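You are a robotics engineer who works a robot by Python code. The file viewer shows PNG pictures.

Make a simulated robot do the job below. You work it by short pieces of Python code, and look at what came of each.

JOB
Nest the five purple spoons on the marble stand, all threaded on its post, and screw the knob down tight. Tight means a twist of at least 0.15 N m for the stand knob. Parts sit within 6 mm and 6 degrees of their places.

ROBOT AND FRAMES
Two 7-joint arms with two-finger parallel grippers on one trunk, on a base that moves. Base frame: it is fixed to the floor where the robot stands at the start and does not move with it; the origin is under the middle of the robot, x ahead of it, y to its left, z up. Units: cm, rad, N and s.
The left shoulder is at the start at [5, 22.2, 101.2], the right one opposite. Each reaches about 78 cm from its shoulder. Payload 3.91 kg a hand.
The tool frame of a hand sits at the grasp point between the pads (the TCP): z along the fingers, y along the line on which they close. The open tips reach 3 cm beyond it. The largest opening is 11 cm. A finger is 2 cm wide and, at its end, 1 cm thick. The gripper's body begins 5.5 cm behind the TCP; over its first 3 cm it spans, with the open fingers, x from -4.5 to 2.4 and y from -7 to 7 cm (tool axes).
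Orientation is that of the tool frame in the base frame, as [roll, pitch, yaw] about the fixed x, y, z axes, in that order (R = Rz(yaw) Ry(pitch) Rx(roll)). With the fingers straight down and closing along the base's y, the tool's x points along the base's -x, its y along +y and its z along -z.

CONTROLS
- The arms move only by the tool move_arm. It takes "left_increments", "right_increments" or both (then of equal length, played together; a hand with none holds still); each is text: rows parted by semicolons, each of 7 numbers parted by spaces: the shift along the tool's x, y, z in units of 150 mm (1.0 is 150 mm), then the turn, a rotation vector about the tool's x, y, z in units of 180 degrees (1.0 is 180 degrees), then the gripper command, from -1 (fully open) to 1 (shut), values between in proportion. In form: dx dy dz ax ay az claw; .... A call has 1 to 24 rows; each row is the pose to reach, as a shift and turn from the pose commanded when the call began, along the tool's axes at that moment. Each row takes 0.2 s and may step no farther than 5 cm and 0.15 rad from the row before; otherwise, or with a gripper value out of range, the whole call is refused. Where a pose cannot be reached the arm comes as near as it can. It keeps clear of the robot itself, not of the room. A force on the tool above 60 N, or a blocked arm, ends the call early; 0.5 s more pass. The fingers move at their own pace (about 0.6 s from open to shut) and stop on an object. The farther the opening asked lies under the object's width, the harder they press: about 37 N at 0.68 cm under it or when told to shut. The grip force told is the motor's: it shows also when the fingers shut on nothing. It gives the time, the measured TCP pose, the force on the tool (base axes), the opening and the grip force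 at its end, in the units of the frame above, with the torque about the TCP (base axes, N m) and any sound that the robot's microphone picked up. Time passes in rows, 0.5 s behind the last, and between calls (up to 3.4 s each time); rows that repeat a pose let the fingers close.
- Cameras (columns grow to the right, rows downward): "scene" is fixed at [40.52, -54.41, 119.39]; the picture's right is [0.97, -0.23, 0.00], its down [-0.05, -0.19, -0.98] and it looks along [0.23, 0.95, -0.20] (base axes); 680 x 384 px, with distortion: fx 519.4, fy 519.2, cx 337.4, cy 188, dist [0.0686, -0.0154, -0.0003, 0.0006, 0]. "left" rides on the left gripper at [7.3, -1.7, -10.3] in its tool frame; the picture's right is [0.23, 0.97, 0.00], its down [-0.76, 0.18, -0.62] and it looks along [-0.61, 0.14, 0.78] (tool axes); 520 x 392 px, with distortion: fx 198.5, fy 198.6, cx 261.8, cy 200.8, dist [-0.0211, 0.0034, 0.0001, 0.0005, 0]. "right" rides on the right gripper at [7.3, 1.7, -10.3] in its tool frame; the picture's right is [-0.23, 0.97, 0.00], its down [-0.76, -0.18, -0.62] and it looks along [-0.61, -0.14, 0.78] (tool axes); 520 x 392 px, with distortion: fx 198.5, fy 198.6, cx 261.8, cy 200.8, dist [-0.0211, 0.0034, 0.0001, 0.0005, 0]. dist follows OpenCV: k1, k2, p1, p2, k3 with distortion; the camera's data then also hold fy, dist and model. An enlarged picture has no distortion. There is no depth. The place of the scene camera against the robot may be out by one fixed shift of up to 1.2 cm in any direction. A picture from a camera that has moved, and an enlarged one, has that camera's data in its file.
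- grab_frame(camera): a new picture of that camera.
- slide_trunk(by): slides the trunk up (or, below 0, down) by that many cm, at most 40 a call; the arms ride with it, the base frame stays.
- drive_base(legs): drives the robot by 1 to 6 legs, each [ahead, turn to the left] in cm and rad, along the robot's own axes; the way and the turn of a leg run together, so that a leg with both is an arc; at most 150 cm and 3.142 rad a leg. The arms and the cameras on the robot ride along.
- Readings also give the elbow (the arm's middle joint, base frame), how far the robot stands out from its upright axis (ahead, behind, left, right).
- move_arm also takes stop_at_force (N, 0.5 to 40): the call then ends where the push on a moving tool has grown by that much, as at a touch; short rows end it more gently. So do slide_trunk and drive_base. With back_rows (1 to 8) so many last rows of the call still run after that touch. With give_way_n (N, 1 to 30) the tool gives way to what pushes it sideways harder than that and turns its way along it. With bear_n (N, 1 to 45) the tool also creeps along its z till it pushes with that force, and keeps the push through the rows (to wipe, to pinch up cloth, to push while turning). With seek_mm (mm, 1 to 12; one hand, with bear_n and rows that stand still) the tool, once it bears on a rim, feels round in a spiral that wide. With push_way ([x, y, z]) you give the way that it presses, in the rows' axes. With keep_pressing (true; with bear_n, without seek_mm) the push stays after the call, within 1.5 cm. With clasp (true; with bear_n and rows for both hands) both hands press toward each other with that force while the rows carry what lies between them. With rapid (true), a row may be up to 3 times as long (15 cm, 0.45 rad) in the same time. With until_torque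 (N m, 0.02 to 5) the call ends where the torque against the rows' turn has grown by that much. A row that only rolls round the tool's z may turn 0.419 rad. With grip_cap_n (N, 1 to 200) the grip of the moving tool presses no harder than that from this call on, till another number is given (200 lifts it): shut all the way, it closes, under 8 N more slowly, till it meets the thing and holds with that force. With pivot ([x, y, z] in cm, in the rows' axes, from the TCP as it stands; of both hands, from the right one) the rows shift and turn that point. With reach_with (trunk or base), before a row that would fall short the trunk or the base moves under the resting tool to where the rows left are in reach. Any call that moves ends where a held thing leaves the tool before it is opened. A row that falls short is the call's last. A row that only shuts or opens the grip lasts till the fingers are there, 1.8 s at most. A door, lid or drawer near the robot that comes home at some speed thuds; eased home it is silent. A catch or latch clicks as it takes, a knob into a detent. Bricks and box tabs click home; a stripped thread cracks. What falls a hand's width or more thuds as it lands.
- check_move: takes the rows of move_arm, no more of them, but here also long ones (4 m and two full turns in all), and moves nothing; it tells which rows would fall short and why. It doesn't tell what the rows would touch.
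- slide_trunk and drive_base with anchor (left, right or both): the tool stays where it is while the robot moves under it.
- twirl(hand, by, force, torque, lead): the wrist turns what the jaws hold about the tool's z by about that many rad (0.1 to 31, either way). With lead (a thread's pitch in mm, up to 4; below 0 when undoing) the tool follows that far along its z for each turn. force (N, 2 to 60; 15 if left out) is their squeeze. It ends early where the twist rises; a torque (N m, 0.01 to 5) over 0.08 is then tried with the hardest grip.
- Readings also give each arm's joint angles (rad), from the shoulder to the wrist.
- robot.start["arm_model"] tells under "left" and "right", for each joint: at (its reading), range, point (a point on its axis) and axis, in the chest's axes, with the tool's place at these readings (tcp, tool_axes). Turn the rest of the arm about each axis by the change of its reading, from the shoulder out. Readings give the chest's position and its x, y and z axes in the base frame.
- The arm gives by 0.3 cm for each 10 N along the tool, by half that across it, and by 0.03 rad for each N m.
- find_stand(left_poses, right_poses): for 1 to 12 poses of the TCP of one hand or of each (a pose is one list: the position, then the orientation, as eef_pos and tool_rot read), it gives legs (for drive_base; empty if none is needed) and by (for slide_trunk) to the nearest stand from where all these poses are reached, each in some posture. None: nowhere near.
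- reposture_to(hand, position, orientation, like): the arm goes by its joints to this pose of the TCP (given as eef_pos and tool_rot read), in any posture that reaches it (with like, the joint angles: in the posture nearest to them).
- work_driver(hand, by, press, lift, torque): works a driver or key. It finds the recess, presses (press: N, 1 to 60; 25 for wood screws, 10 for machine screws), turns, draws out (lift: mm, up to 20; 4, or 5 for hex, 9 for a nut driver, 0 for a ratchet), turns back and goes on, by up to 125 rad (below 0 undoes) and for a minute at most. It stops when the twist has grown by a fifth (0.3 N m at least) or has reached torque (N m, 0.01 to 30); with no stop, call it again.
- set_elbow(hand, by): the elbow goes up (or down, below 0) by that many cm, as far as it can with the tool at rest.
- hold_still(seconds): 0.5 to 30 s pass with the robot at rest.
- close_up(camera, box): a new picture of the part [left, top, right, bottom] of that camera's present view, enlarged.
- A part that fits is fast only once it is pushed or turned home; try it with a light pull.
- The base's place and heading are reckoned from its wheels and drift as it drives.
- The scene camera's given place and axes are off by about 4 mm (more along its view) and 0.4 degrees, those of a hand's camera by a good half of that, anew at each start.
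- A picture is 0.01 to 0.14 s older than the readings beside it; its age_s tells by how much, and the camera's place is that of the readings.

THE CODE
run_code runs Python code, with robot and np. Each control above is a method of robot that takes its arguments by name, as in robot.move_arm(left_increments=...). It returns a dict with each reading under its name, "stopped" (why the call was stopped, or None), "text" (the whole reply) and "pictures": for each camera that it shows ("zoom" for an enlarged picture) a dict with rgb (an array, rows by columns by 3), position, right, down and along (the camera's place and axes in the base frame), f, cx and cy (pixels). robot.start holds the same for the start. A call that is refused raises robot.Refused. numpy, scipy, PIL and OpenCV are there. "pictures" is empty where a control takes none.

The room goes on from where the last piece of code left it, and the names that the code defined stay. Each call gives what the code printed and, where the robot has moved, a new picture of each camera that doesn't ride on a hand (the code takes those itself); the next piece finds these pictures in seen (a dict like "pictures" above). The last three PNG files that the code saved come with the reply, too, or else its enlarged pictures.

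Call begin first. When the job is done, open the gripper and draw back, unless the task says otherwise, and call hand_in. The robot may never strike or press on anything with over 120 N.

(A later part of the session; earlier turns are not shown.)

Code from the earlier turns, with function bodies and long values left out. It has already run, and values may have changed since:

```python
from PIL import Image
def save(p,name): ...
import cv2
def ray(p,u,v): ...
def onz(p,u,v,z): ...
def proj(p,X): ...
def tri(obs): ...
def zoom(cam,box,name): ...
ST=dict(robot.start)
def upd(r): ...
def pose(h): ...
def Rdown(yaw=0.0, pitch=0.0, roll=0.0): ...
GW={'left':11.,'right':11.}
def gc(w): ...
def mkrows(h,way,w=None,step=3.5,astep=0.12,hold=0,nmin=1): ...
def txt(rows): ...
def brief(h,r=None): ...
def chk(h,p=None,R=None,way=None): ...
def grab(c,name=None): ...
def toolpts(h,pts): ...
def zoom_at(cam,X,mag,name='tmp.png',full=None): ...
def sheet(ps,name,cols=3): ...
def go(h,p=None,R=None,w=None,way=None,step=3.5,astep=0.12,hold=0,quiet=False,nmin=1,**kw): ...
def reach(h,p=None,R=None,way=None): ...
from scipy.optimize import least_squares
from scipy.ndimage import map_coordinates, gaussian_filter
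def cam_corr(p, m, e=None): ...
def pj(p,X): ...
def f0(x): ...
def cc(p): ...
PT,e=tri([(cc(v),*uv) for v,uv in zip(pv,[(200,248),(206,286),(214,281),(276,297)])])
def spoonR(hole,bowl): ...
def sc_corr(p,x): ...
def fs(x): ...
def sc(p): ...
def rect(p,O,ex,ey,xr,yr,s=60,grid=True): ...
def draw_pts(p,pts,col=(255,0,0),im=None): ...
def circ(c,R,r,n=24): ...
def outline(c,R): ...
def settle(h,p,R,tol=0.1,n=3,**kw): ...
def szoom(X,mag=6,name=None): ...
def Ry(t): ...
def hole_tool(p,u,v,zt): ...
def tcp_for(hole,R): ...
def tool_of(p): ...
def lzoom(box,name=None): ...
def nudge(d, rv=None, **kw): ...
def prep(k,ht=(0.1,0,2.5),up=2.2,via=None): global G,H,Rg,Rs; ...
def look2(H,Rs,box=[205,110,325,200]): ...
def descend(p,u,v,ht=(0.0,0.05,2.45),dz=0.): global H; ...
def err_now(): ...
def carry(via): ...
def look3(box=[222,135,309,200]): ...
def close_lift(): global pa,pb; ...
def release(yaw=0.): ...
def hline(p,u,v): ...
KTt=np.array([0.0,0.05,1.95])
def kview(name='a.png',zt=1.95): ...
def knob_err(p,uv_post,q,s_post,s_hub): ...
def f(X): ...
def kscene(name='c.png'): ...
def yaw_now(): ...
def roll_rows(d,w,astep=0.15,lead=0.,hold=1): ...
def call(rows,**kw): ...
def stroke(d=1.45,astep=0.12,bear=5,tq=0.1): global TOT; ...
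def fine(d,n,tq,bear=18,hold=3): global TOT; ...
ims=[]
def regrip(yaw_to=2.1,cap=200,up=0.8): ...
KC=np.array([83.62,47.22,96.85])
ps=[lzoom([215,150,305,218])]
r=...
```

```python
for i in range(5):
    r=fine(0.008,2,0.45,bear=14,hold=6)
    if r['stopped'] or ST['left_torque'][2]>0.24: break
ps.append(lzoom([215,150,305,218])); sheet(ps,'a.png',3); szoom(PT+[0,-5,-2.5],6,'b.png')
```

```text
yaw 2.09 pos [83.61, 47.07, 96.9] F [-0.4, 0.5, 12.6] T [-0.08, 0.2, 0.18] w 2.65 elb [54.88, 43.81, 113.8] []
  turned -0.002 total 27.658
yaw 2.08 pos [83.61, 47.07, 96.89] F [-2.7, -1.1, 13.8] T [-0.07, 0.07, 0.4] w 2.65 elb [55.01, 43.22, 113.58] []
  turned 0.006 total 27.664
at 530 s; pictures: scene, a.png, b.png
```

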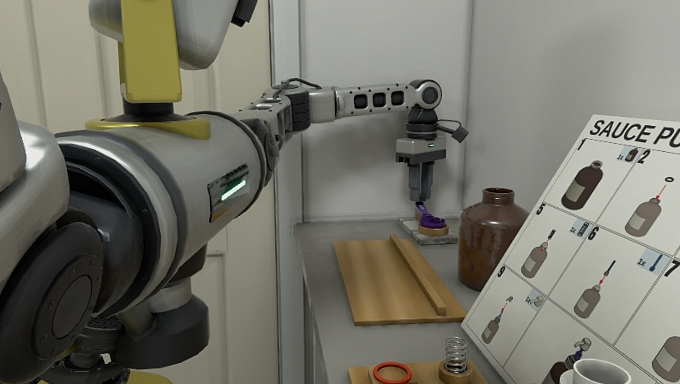

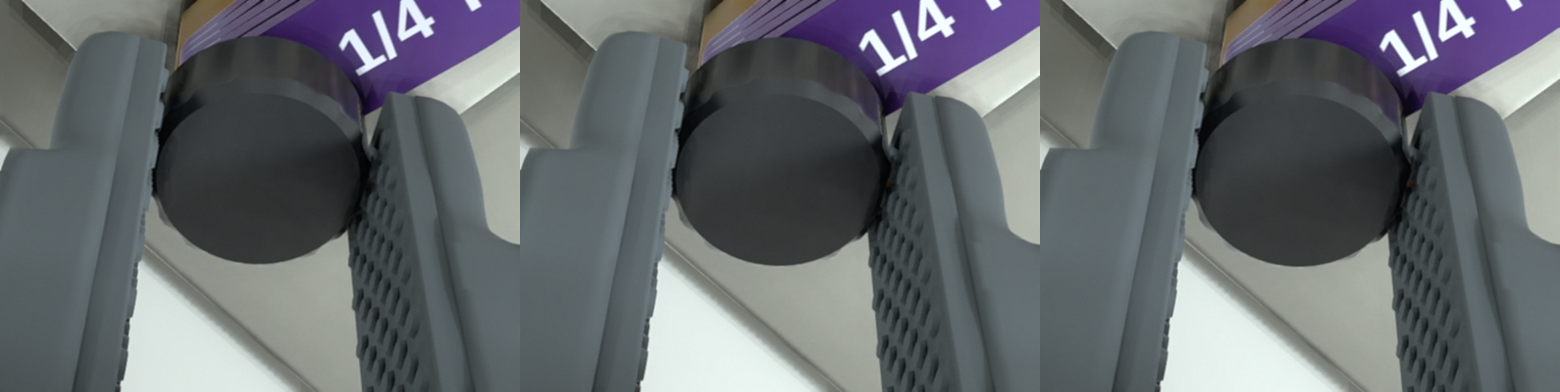

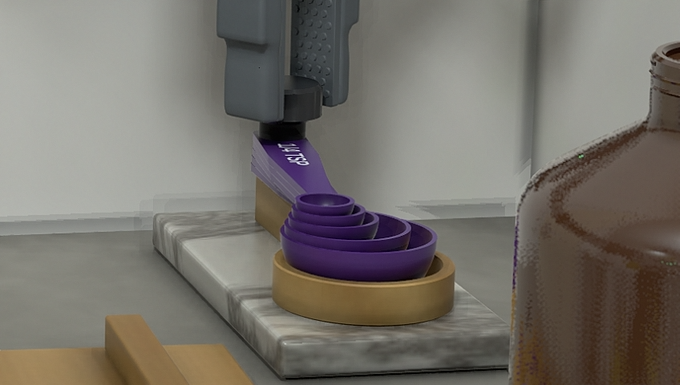

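```python
call(txt([[0,0,-0.2/15,0,0,-0.006/np.pi,1],[0,0,-0.35/15,0,0,-0.01/np.pi,1],[0,0,-0.35/15,0,0,-0.01/np.pi,gc(4)],[0,0,-1/15,0,0,-0.01/np.pi,gc(4)],[0,0,-2/15,0,0,-0.01/np.pi,gc(4)]])); GW['left']=4.0
pp,RR=pose('left')
r=go('left',way=[(pp+[0,0,1.5],RR),([83.3,44,100.5],Rdown(1.47))],step=1.2,hold=3)
p=lzoom([150,10,370,200]); szoom(PT+[0,-5,-2.5],6,'b.png')
def stand_view(p,O,yaw):
    R=Rdown(yaw); O=np.array([O[0],O[1],0.])
    ims=[rect(cc(p),O+[0,0,z],R[:,0],R[:,1],(-2,14),(-a,a),60) for z,a in ((94.95,2),(92.95,3),(90.45,4.5))]
    Image.fromarray(np.vstack(ims)).save('a.png')
stand_view(p,(83.6,47.15),1.47)
```

```text
yaw 2.08 pos [83.57, 47.2, 98.01] F [0.6, -0.7, -0.6] T [0.03, 0.0, 0.0] w 4.05 elb [55.25, 43.49, 114.14] []
left pos [83.32, 44.05, 100.41] rot [-3.136, 0.002, -1.67] F [-0.3, -0.3, 0.2] T [0.01, -0.01, -0.02] w 4.05 gf 0.0 elb [54.52, 43.41, 114.49] stopped: None
at 534 s; pictures: scene, b.png, a.png
```

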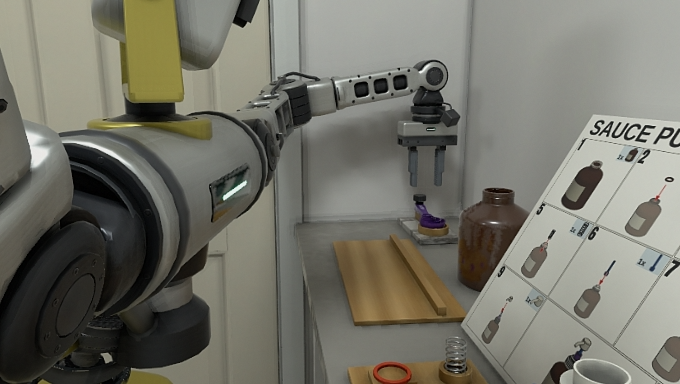

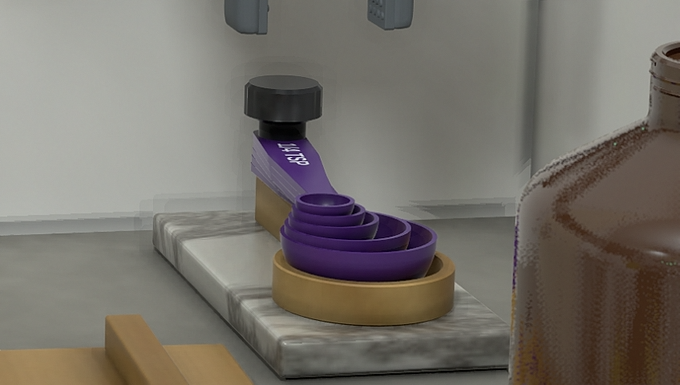

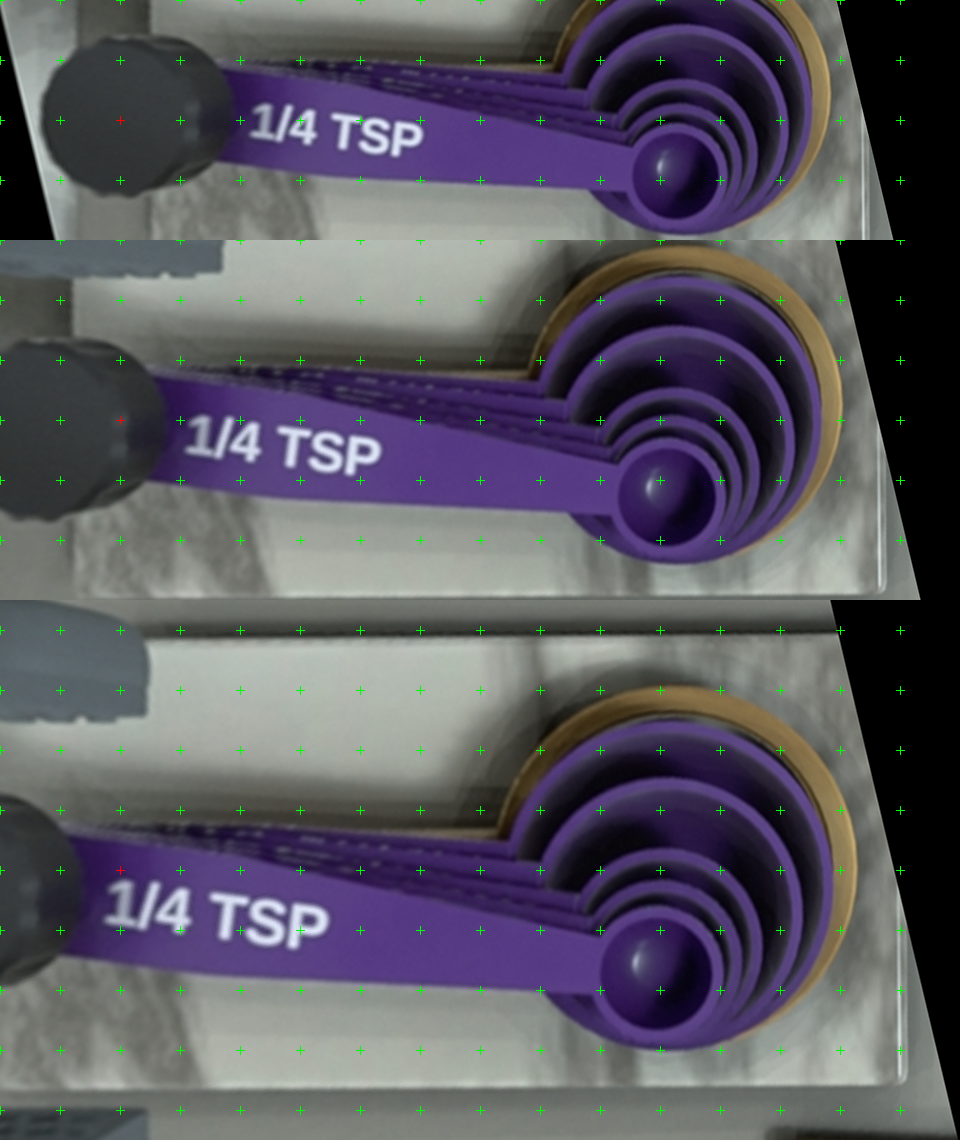

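```python
Rc=Rdown(1.482); PO=np.array([83.65,47.16,0.])
Gc=PO+Rc[:,0]*2.65; Gc[2]=94.35
r=go('left',Gc+[0,0,4.2],Rc,w=4.2,step=1.2,hold=2,quiet=True)
r=go('left',Gc+[0,0,2.0],Rc,step=0.5,hold=2,stop_at_force=3,quiet=True)
if not r['stopped']: r=go('left',Gc,Rc,step=0.3,hold=3,stop_at_force=3)
p0=lzoom([150,60,370,226])
if not r['stopped']:
    r=go('left',w=0,hold=5,grip_cap_n=7)
p=lzoom([150,60,370,226]); sheet([p0,p],'a.png',2); szoom(PT+[0,-5,-2.5],6,'b.png')
```

```text
left pos [83.33, 44.6, 94.26] rot [-3.138, -0.005, -1.66] F [0.0, -0.5, -0.2] T [-0.01, 0.01, -0.02] w 4.24 gf 0.3 elb [54.39, 43.66, 113.26] stopped: None
left pos [83.28, 44.61, 94.29] rot [-3.136, -0.003, -1.663] F [-2.8, 0.0, 0.0] T [0.02, 0.02, -0.09] w 2.15 gf 5.2 elb [54.04, 43.8, 113.6] stopped: None
at 547 s; pictures: scene, a.png, b.png
```

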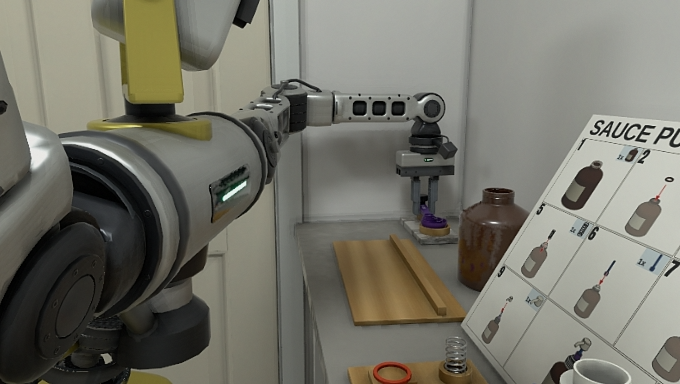

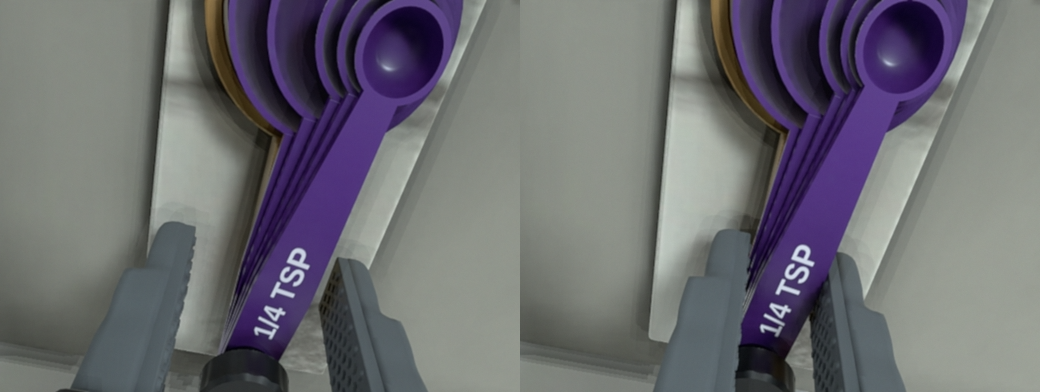

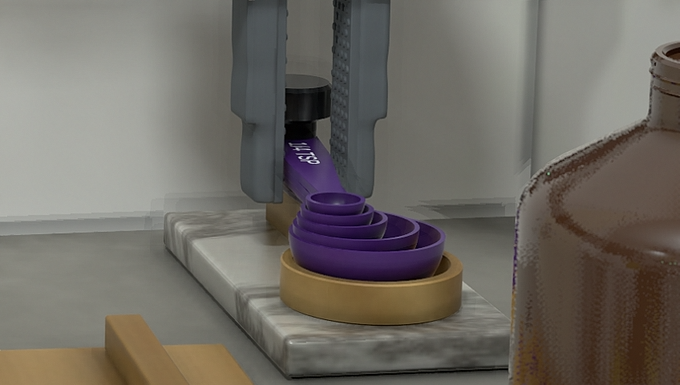

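```python
ims=[]
for cap in (14,22,32):
    r=go('left',w=0,hold=6,grip_cap_n=cap)
    q=szoom(PT+[0,-5,-2.5],6,None); ims.append(q['rgb'][60:385,140:520])
    if ST['left_grip_width']<1.81: break
Image.fromarray(np.hstack(ims)).save('b.png'); p=lzoom([150,20,370,186],'a.png')
```

```text
left pos [83.37, 44.58, 94.29] rot [-3.136, -0.004, -1.666] F [-0.3, -0.5, 0.0] T [-0.02, -0.12, -0.14] w 2.07 gf 10.5 elb [54.33, 43.59, 113.31] stopped: None
left pos [83.37, 44.57, 94.29] rot [-3.13, -0.003, -1.667] F [0.8, -1.4, -0.7] T [0.0, -0.16, -0.11] w 1.98 gf 20.1 elb [54.47, 43.7, 113.41] stopped: None
left pos [83.33, 44.57, 94.3] rot [-3.134, 0.0, -1.661] F [2.5, -0.4, 1.2] T [-0.04, -0.17, -0.21] w 1.97 gf 28.2 elb [54.34, 43.85, 113.88] stopped: None
at 560 s; pictures: scene, b.png, a.png
```

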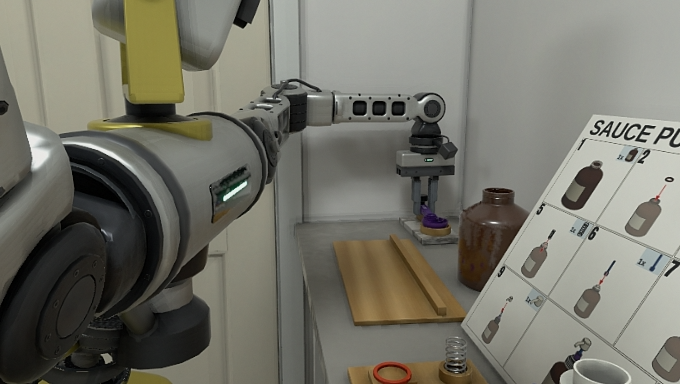

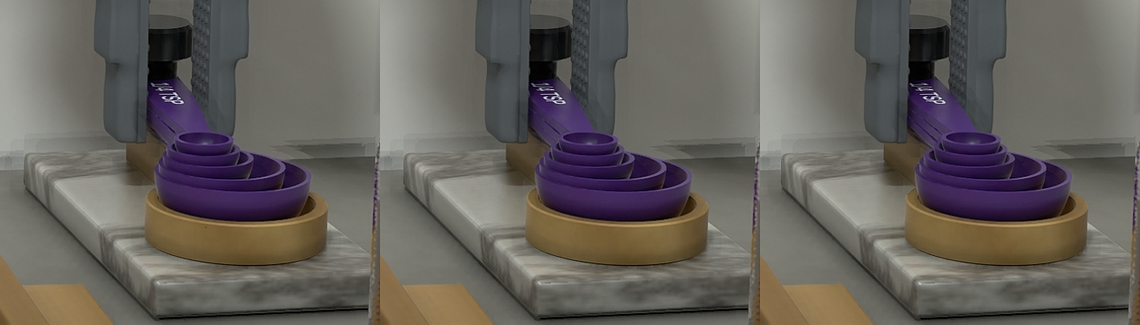

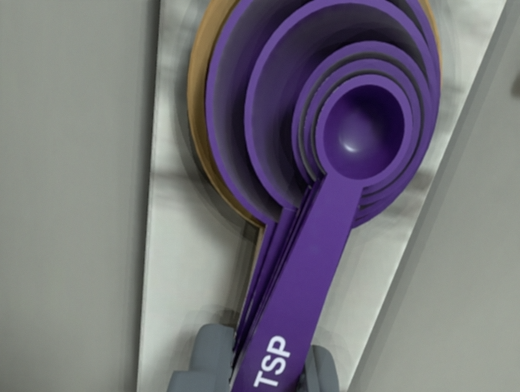

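```python
r=go('left',w=4.2,hold=3,quiet=True)
pp,RR=pose('left')
r=go('left',pp+[0,0,4.5],RR,step=1.0,hold=2)
p=lzoom([150,10,370,200]); szoom(PT+[0,-5,-2.5],6,'b.png'); stand_view(p,(83.9,47.15),1.49)
```

```text
left pos [83.51, 44.51, 98.82] rot [-3.135, -0.005, -1.661] F [-0.3, 0.0, 0.0] T [0.01, -0.02, 0.01] w 4.15 gf 0.2 elb [54.82, 43.59, 114.25] stopped: None
at 565 s; pictures: scene, b.png, a.png
```

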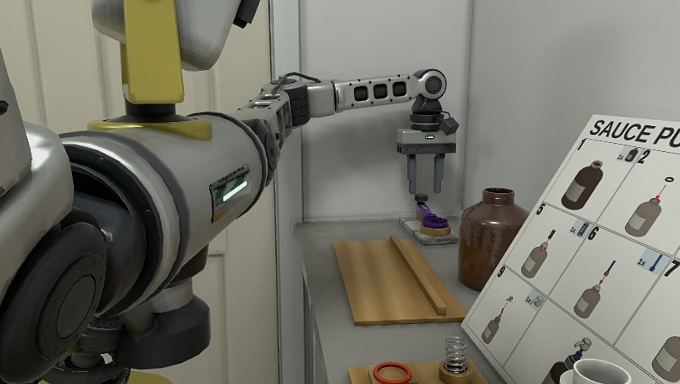

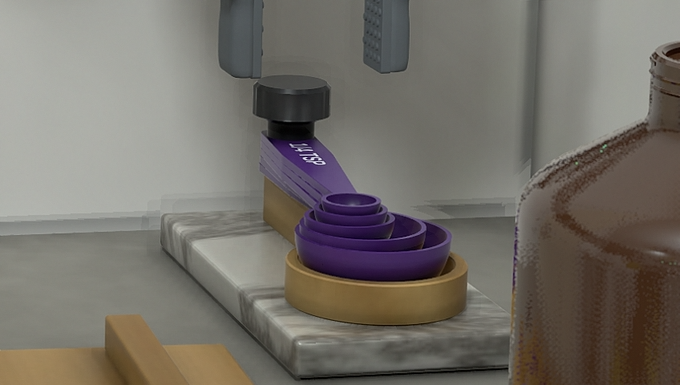

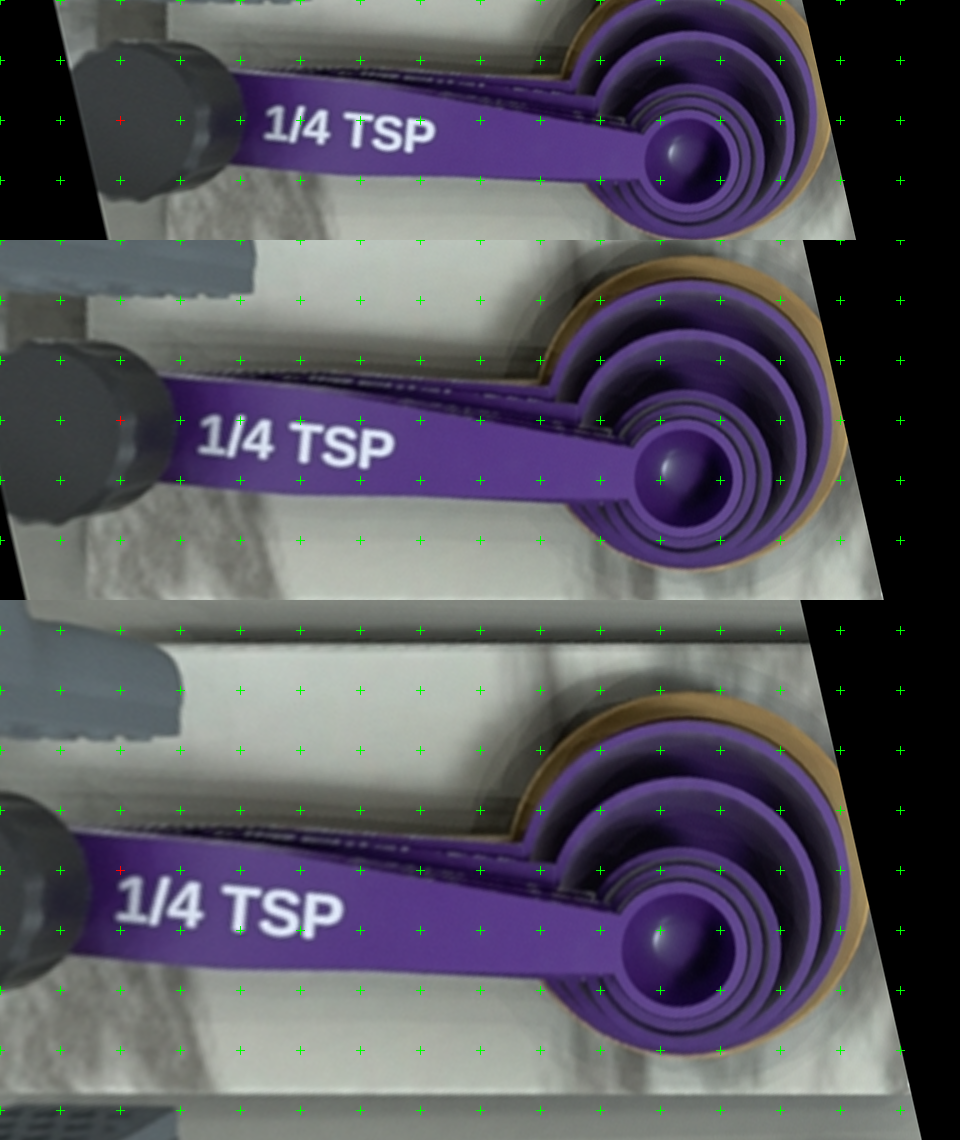

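```python
Rc=Rdown(1.485); PO=np.array([83.88,47.0,0.])
Gc=PO+Rc[:,0]*5.6+Rc[:,1]*0.18; Gc[2]=94.4
r=go('left',Gc+[0,0,3.5],Rc,w=3.8,step=1.2,hold=2,quiet=True)
r=go('left',Gc+[0,0,1.8],Rc,step=0.5,hold=2,stop_at_force=3,quiet=True)
if not r['stopped']: r=go('left',Gc,Rc,step=0.3,hold=3,stop_at_force=3)
p0=lzoom([150,60,370,226]); ims=[]
if not r['stopped']:
  for cap in (7,15,24):
    r=go('left',w=0,hold=5,grip_cap_n=cap)
    q=szoom(PT+[0,-5,-2.5],6,None); ims.append(q['rgb'][60:385,140:520])
    if ST['left_grip_width']<1.66: break
  Image.fromarray(np.hstack(ims)).save('b.png')
p=lzoom([150,60,370,226]); sheet([p0,p],'a.png',2)
```

```text
left pos [83.26, 41.3, 94.32] rot [3.138, 0.002, -1.655] F [0.6, 0.0, 0.5] T [-0.03, 0.03, 0.01] w 3.76 gf 0.1 elb [54.52, 43.6, 113.26] stopped: None
left pos [83.25, 41.3, 94.32] rot [-3.141, -0.003, -1.66] F [-2.1, -1.6, -0.7] T [-0.01, -0.01, -0.05] w 1.97 gf 8.2 elb [54.29, 43.76, 113.46] stopped: None
left pos [83.26, 41.3, 94.32] rot [-3.139, -0.003, -1.664] F [-0.5, 0.0, -0.7] T [-0.01, -0.07, -0.01] w 1.95 gf 14.3 elb [54.29, 43.76, 113.46] stopped: None
left pos [83.28, 41.29, 94.32] rot [-3.137, -0.003, -1.656] F [0.7, -0.9, -0.3] T [-0.03, -0.04, -0.15] w 1.87 gf 20.0 elb [54.29, 43.76, 113.46] stopped: None
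at 583 s; pictures: scene, b.png, a.png
```

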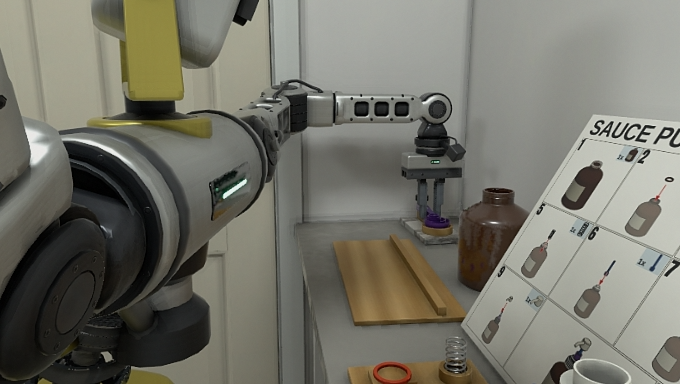

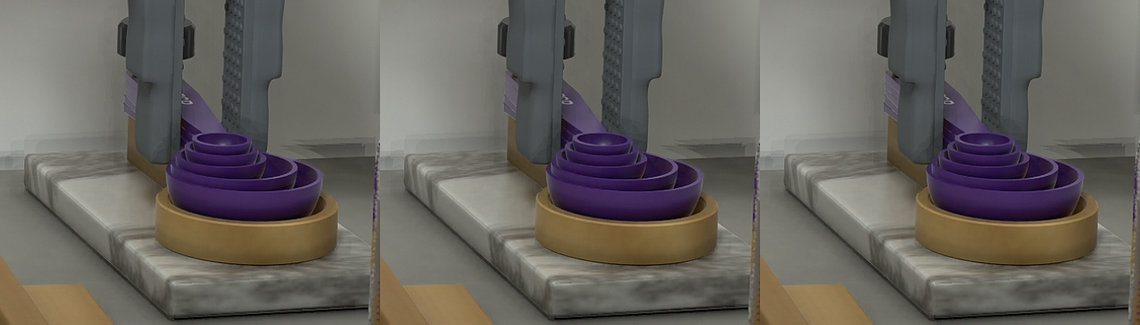

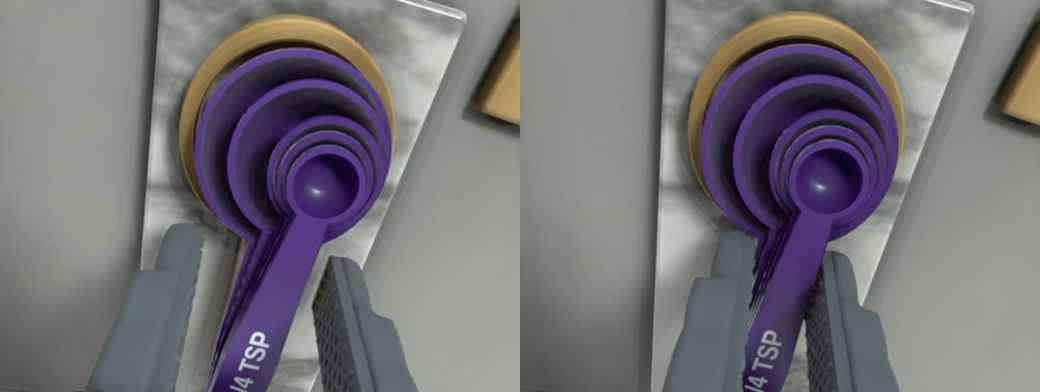

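```python
ims=[]
for cap in (32,200):
    r=go('left',w=0,hold=8,grip_cap_n=cap)
    q=szoom(PT+[0,-5,-2.5],6,None); ims.append(q['rgb'][60:385,140:520])
    if ST['left_grip_width']<1.62: break
Image.fromarray(np.hstack(ims)).save('b.png'); p=lzoom([150,60,370,226],'a.png')
```

```text
left pos [83.31, 41.28, 94.32] rot [-3.135, -0.001, -1.657] F [2.9, -1.4, -0.4] T [0.01, -0.18, 0.01] w 1.74 gf 26.3 elb [54.47, 44.12, 113.44] stopped: None
left pos [83.46, 41.32, 94.43] rot [-3.138, 0.002, -1.655] F [2.8, 0.4, 0.4] T [0.01, -0.17, 0.09] w 1.52 gf 36.8 elb [54.52, 44.03, 113.34] stopped: None
at 590 s; pictures: scene, b.png, a.png
```

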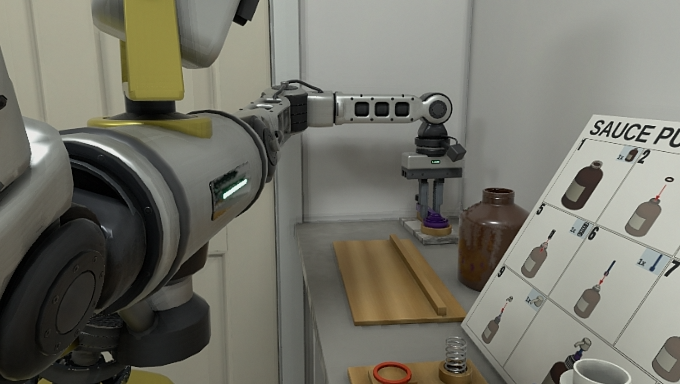

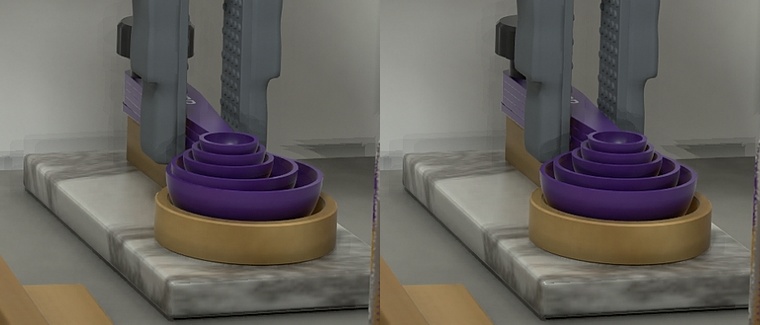

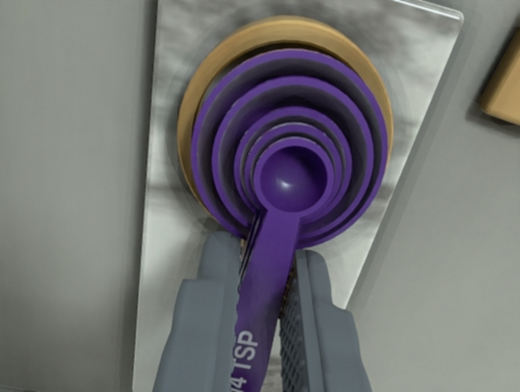

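```python
r=go('left',w=3.8,hold=3,quiet=True)
pp,RR=pose('left')
r=go('left',way=[(pp+[0,0,4.5],RR),([83.6,43.5,100.5],Rdown(1.5))],step=1.0,hold=3)
p=lzoom([150,10,370,200]); szoom(PT+[0,-5,-2.5],6,'b.png'); stand_view(p,(83.85,47.0),1.51)
```

```text
left pos [83.58, 43.56, 100.45] rot [3.136, 0.003, -1.647] F [0.3, -0.2, 0.2] T [0.01, 0.04, 0.01] w 3.77 gf 0.1 elb [55.03, 43.14, 115.78] stopped: None
at 594 s; pictures: scene, b.png, a.png
```

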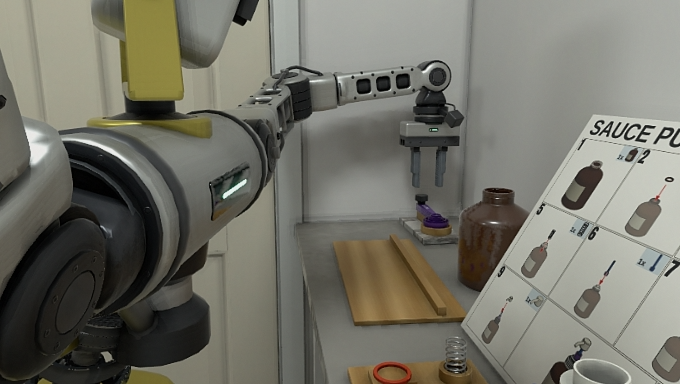

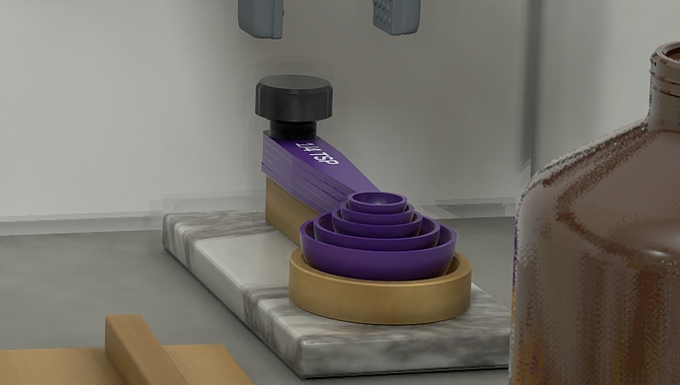

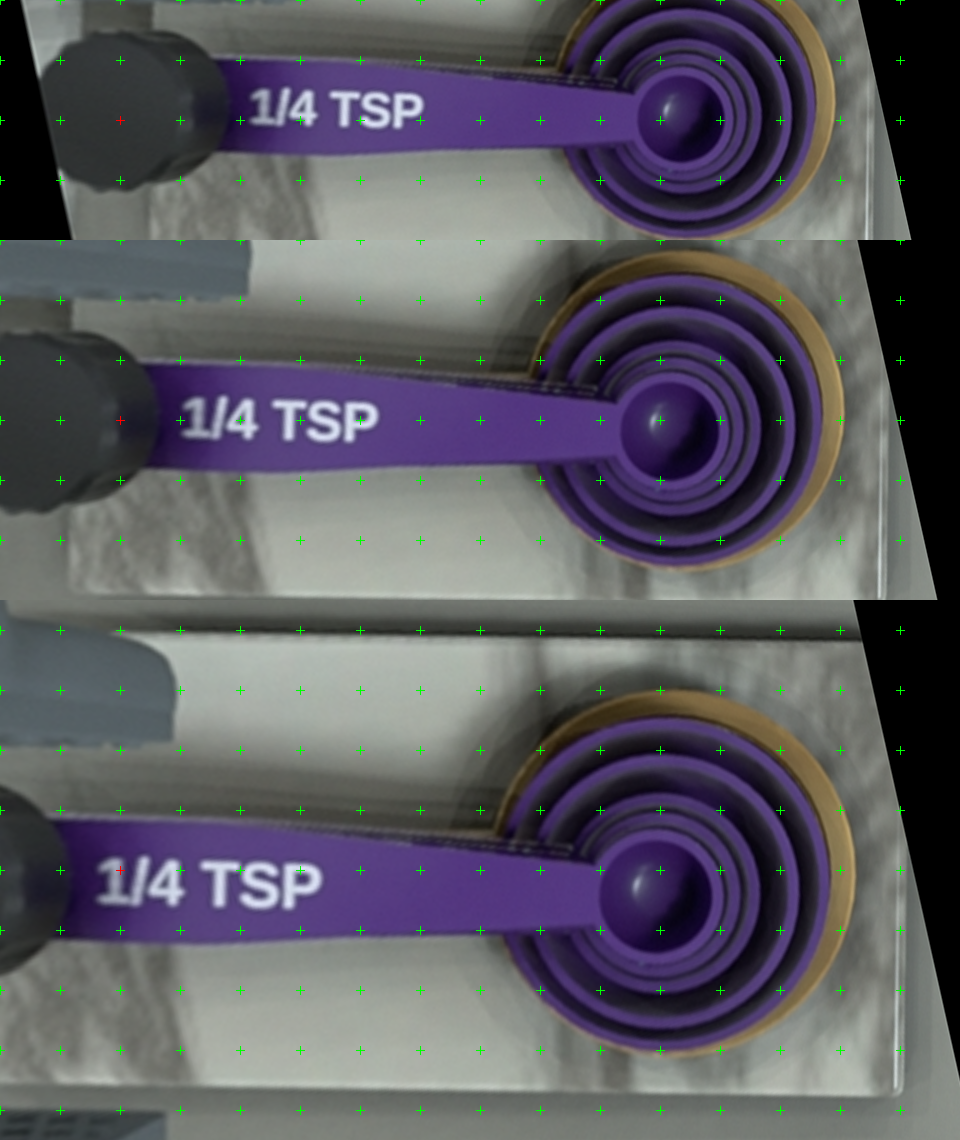

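```python
r=go('left',[83.98,47.08,99.1],Rdown(1.9),w=4.0,step=1.0,hold=3)
p=kview('a.png',zt=4.15); print(p['tool'][0])
```

```text
left pos [84.11, 47.15, 99.09] rot [3.141, -0.01, -1.239] F [0.8, 0.9, -0.5] T [0.0, 0.01, 0.0] w 3.99 gf 0.1 elb [55.65, 43.2, 115.3] stopped: None
[84.05  47.277 99.122]
at 595 s; pictures: scene, a.png
```

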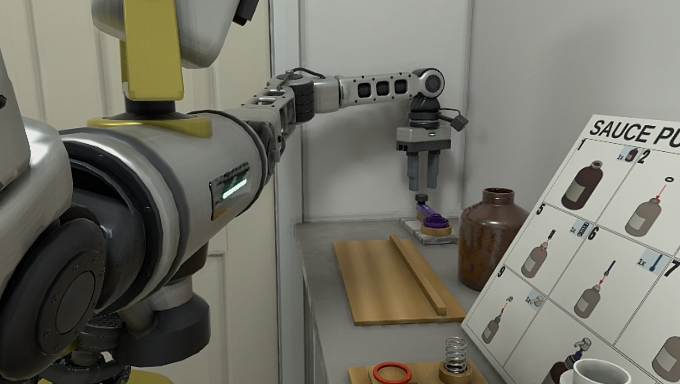

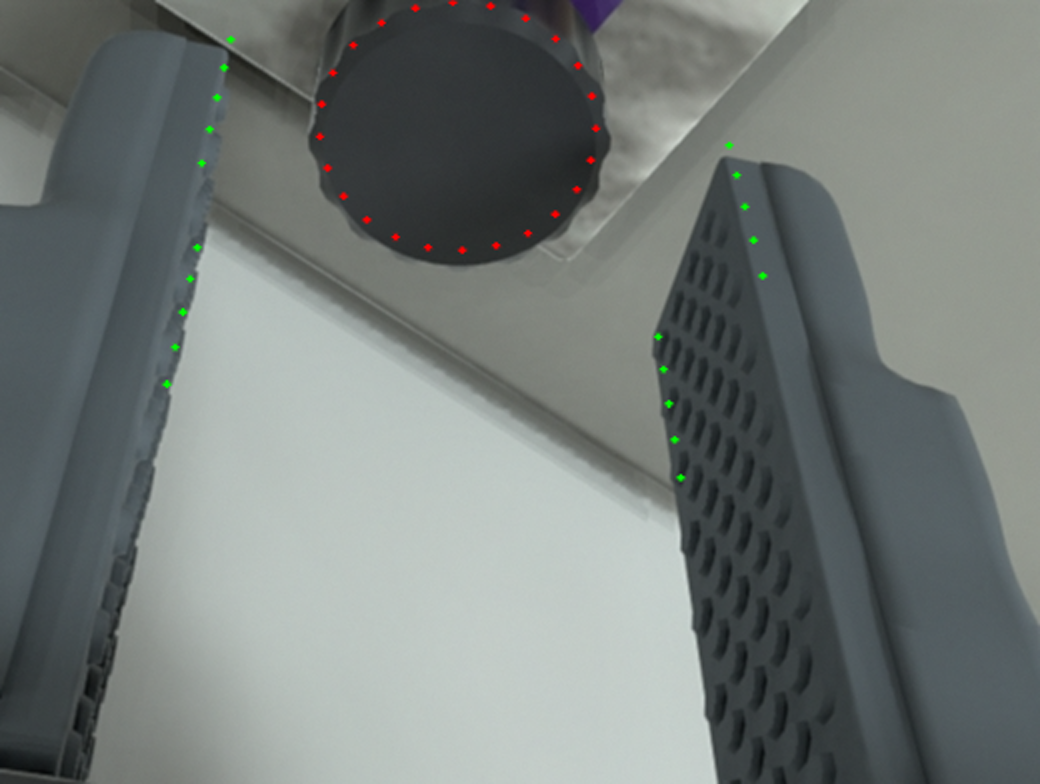

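```python
tp,tR=p['tool']; Kn=onz(cc(p),229.5,71,94.95); d=Kn-tR@KTt-tp; print(Kn,d)
pp,RR=pose('left')
r=go('left',pp+d+[0,0,0.05],Rdown(1.9),step=0.3,hold=3,stop_at_force=3)
GW['left']=0
call(txt([[0,0,0,0,0,0,1]]*3),grip_cap_n=38)
ps=[lzoom([215,150,305,218])]
for i in range(8):
    r=fine(0.008,2,0.45,bear=14,hold=6)
    if r['stopped'] or ST['left_torque'][2]>0.24: break
ps.append(lzoom([215,150,305,218])); sheet(ps,'a.png',2); szoom(PT+[0,-5,-2.5],6,'b.png')
```

```text
[83.946 47.312 94.95 ] [-0.067  0.069 -2.222]
left pos [84.0, 47.2, 97.0] rot [3.14, 0.002, -1.241] F [0.2, 0.8, 0.8] T [0.01, 0.0, -0.05] w 3.99 gf 0.0 elb [55.54, 43.12, 114.27] stopped: None
yaw 1.90 pos [83.98, 47.19, 97.01] F [-2.1, -0.5, 1.6] T [0.01, -0.05, 0.0] w 2.68 elb [55.7, 43.29, 114.24] []
yaw 1.89 pos [83.97, 47.17, 97.0] F [-0.9, 0.8, 14.9] T [0.01, 0.01, 0.04] w 2.68 elb [55.62, 43.31, 114.31] []
  turned 0.007 total 27.671
yaw 1.89 pos [83.96, 47.18, 97.0] F [0.6, 0.5, 13.5] T [-0.02, 0.11, 0.06] w 2.68 elb [55.6, 43.65, 113.97] []
  turned 0.007 total 27.678
yaw 1.88 pos [83.96, 47.16, 97.0] F [-0.1, 2.3, 13.5] T [-0.05, 0.14, 0.04] w 2.68 elb [55.61, 43.18, 113.87] []
  turned 0.010 total 27.688
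yaw 1.87 pos [83.97, 47.16, 96.99] F [-2.1, 0.5, 14.5] T [0.04, -0.01, 0.08] w 2.68 elb [55.67, 43.16, 113.82] []
  turned 0.005 total 27.693
yaw 1.86 pos [83.98, 47.16, 96.99] F [-3.4, -0.2, 13.4] T [0.1, -0.04, 0.05] w 2.68 elb [55.67, 43.16, 113.82] []
  turned 0.007 total 27.700
yaw 1.86 pos [83.97, 47.17, 96.99] F [-0.1, 0.8, 14.6] T [0.0, 0.13, 0.08] w 2.68 elb [55.51, 43.54, 113.97] []
  turned 0.008 total 27.708
yaw 1.85 pos [83.98, 47.16, 96.99] F [-2.1, 0.5, 14.4] T [0.08, 0.0, 0.04] w 2.69 elb [55.48, 43.26, 113.85] []
  turned 0.008 total 27.716
yaw 1.84 pos [83.99, 47.15, 96.98] F [-2.2, 0.4, 13.3] T [0.05, -0.06, 0.07] w 2.69 elb [55.13, 43.55, 113.96] []
  turned 0.010 total 27.726
at 619 s; pictures: scene, a.png, b.png
```

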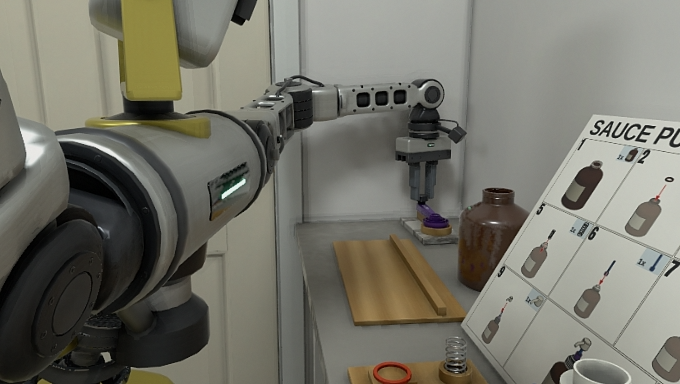

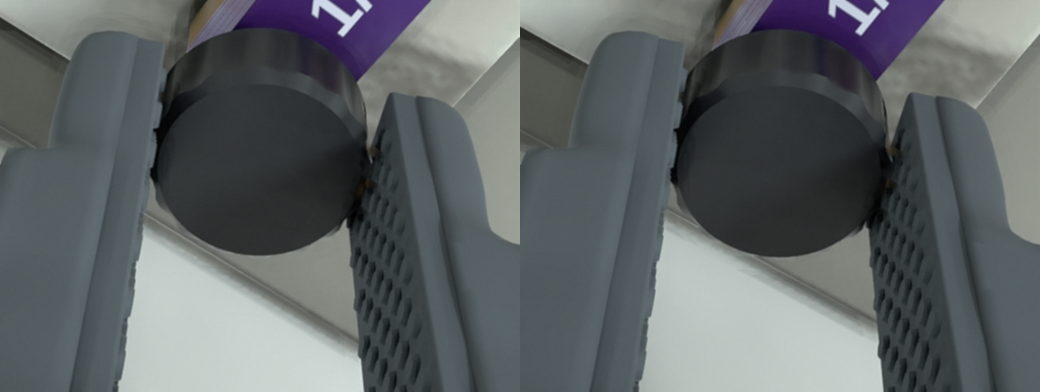

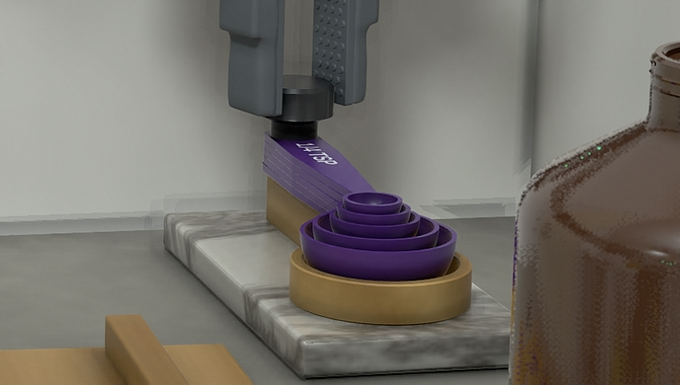

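```python
ims=[]
for i in range(6):
    r=fine(0.04,5,0.3,bear=14,hold=4)
    q=szoom(PT+[0,-5,-2.5],6,None); ims.append(q['rgb'][170:340,280:490])
    if r['stopped'] or ST['left_torque'][2]>0.24: break
Image.fromarray(np.hstack(ims)).save('a.png')
```

```text
yaw 1.80 pos [84.02, 47.12, 97.04] F [-0.1, 0.6, 13.0] T [0.05, -0.02, 0.04] w 2.68 elb [55.51, 43.25, 113.56] []
  turned 0.037 total 27.763
yaw 1.76 pos [84.02, 47.1, 97.02] F [-0.4, 0.7, 13.7] T [-0.04, 0.07, 0.06] w 2.64 elb [55.51, 43.25, 113.56] []
  turned 0.043 total 27.806
yaw 1.72 pos [84.03, 47.1, 97.0] F [-1.6, -1.2, 14.0] T [-0.02, 0.0, 0.0] w 2.65 elb [55.58, 43.29, 113.71] []
  turned 0.040 total 27.846
yaw 1.68 pos [84.01, 47.16, 96.89] F [-0.1, -1.4, 15.0] T [0.02, -0.09, 0.04] w 2.64 elb [55.28, 43.7, 113.02] []
  turned 0.038 total 27.884
yaw 1.65 pos [84.01, 47.16, 96.88] F [1.6, -0.4, 14.4] T [-0.06, 0.06, 0.21] w 2.64 elb [55.2, 43.48, 113.25] []
  turned 0.034 total 27.918
yaw 1.61 pos [84.03, 47.17, 96.85] F [-1.8, -1.2, 13.7] T [-0.02, 0.08, 0.35] w 2.64 elb [55.33, 43.52, 113.25] []
  turned 0.034 total 27.952
at 639 s; pictures: scene, a.png
```

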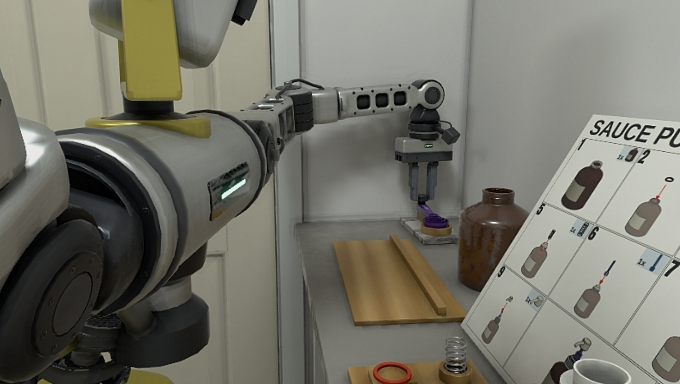

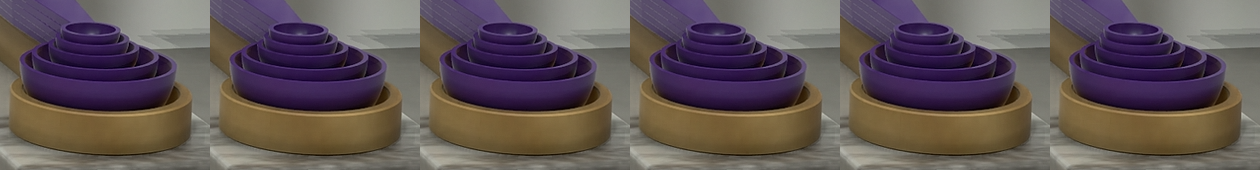

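```python
def letgo():
    call(txt([[0,0,-0.2/15,0,0,-0.004/np.pi,1],[0,0,-0.35/15,0,0,-0.007/np.pi,1],[0,0,-0.35/15,0,0,-0.007/np.pi,gc(4)],[0,0,-1/15,0,0,-0.007/np.pi,gc(4)],[0,0,-2/15,0,0,-0.007/np.pi,gc(4)]])); GW['left']=4.0
    pp,RR=pose('left')
    return go('left',way=[(pp+[0,0,1.5],RR),([83.6,43.5,100.5],Rdown(1.5))],step=1.2,hold=3)
ps.append(lzoom([215,150,305,218])); sheet(ps,'c.png',3)
letgo()
p=lzoom([150,10,370,200]); szoom(PT+[0,-5,-2.5],6,'b.png'); stand_view(p,(84.0,47.15),1.497)
```

```text
yaw 1.60 pos [83.98, 47.18, 97.93] F [-0.9, -0.9, 0.6] T [0.01, 0.01, 0.0] w 3.99 elb [55.53, 43.28, 114.24] []
left pos [83.59, 43.51, 100.41] rot [-3.14, 0.002, -1.639] F [0.5, 0.9, -0.5] T [-0.02, 0.01, 0.0] w 3.99 gf 0.0 elb [55.36, 43.5, 114.73] stopped: None
at 643 s; pictures: scene, c.png, b.png, a.png
```

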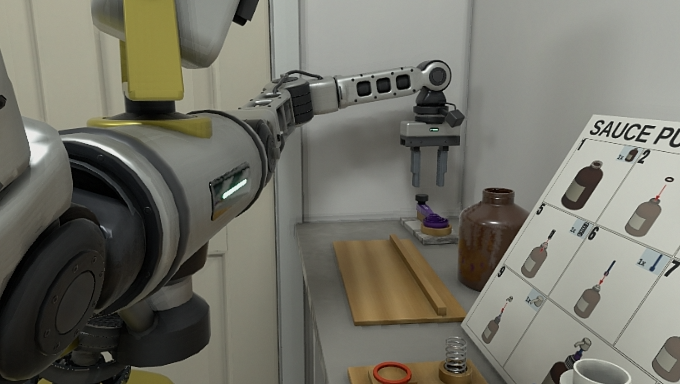

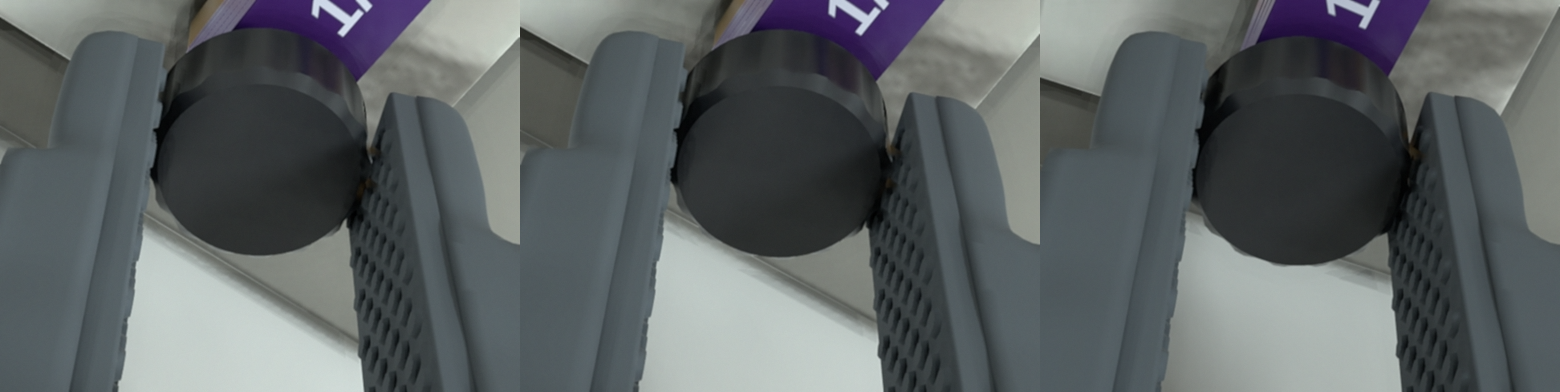

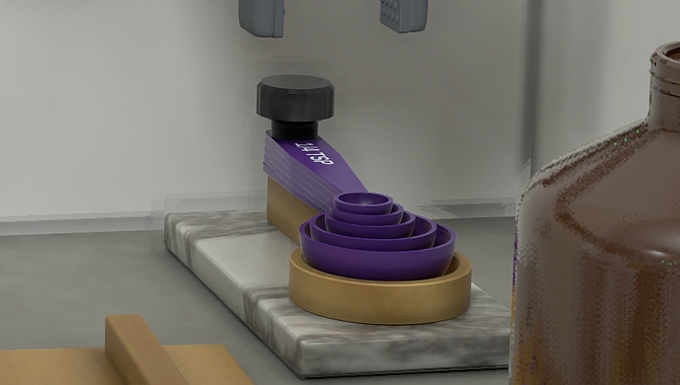

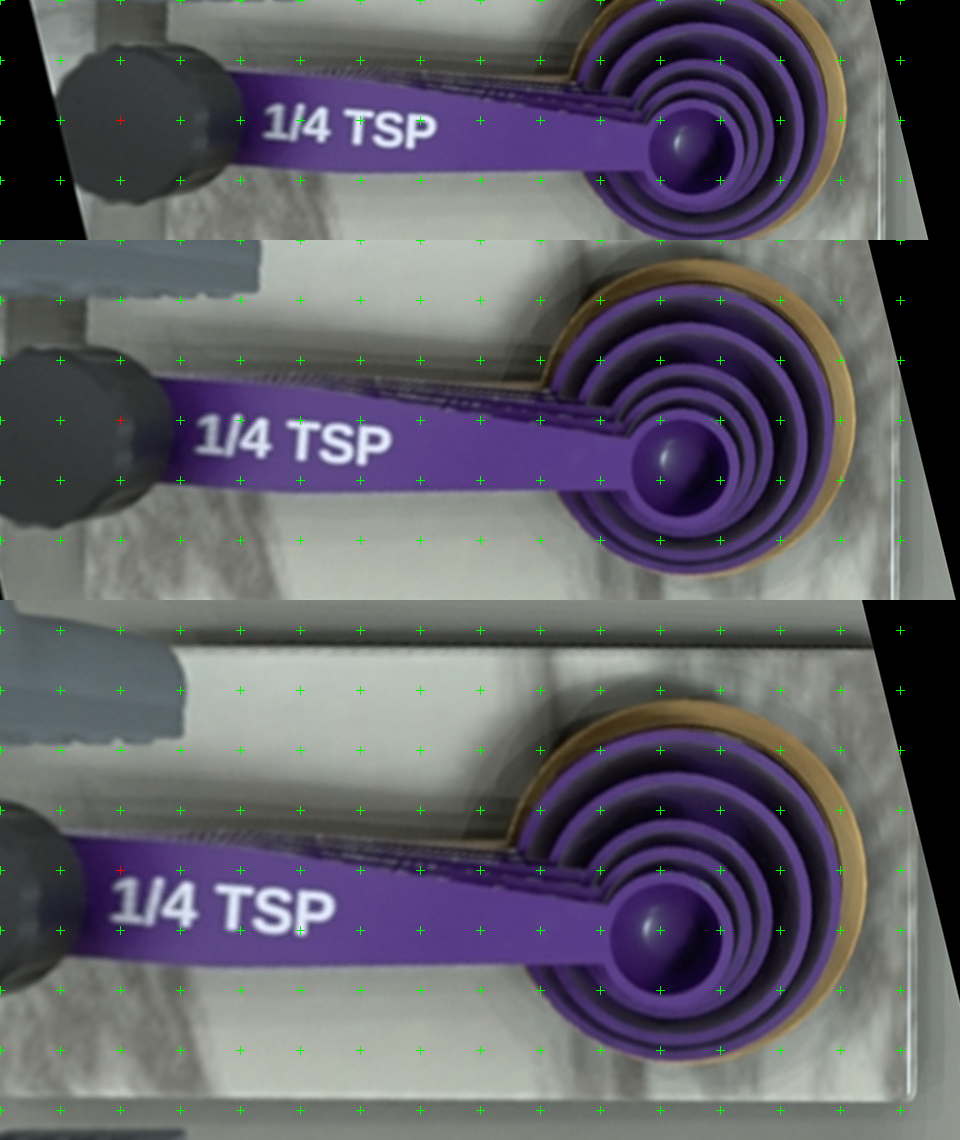

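```python
def knob_phase(name='c.png',O=(84.0,47.1)):
    g=grab('left'); u,v=proj(g,[O[0],O[1],94.3])[0]
    p=lzoom([int(u-43),int(v-33),int(u+44),int(v+33)])
    R=Rdown(1.5); s=120
    im=rect(cc(p),np.array([O[0],O[1],94.8]),R[:,0],R[:,1],(-2,2),(-2,2),s,grid=False)
    g=gaussian_filter(im.astype(float).mean(2),1.0); c=np.array([2.*s,2.*s])
    th=np.radians(np.arange(105,256,1.)); rr=np.arange(0.9*s,1.9*s,0.25)
    for it in range(3):
        pts=[]
        for t in th:
            pr=map_coordinates(g,[c[1]+rr*np.sin(t),c[0]+rr*np.cos(t)],order=1); d=np.gradient(pr)
            lo=pr[:40].mean(); k=np.argmax(pr>lo+16); k=max(k-12,0)+np.argmax(d[max(k-12,0):k+16]); pts.append(c+rr[k]*np.array([np.cos(t),np.sin(t)]))
        pts=np.array(pts); o=least_squares(lambda x:np.hypot(*(pts-x[:2]).T)-x[2],[*c,1.35*s],loss='soft_l1'); c=o.x[:2]
    a=np.arctan2(*(pts-c).T[::-1]); res=o.fun
    out={n:(res*np.exp(1j*n*a)).mean() for n in range(12,22)}; n=max(out,key=lambda k:abs(out[k]))
    for q in pts[::3]: cv2.circle(im,tuple(np.round(q).astype(int)),1,(255,0,0),-1)
    Image.fromarray(im).save(name)
    ctr=np.array([O[0],O[1],94.8])+R[:,0]*(c[0]/s-2)+R[:,1]*(c[1]/s-2)
    print('n',n,'amp %.2f'%abs(out[n]),'phase (cw +) %.3f'%(np.angle(out[n])/n),'r',o.x[2]/s,'ctr',ctr); return out
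ph0=knob_phase()
```

```text
n 21 amp 0.39 phase (cw +) 0.092 r 1.2600016335698243 ctr [83.89  47.233 94.8  ]
at 643 s; pictures: c.png
```

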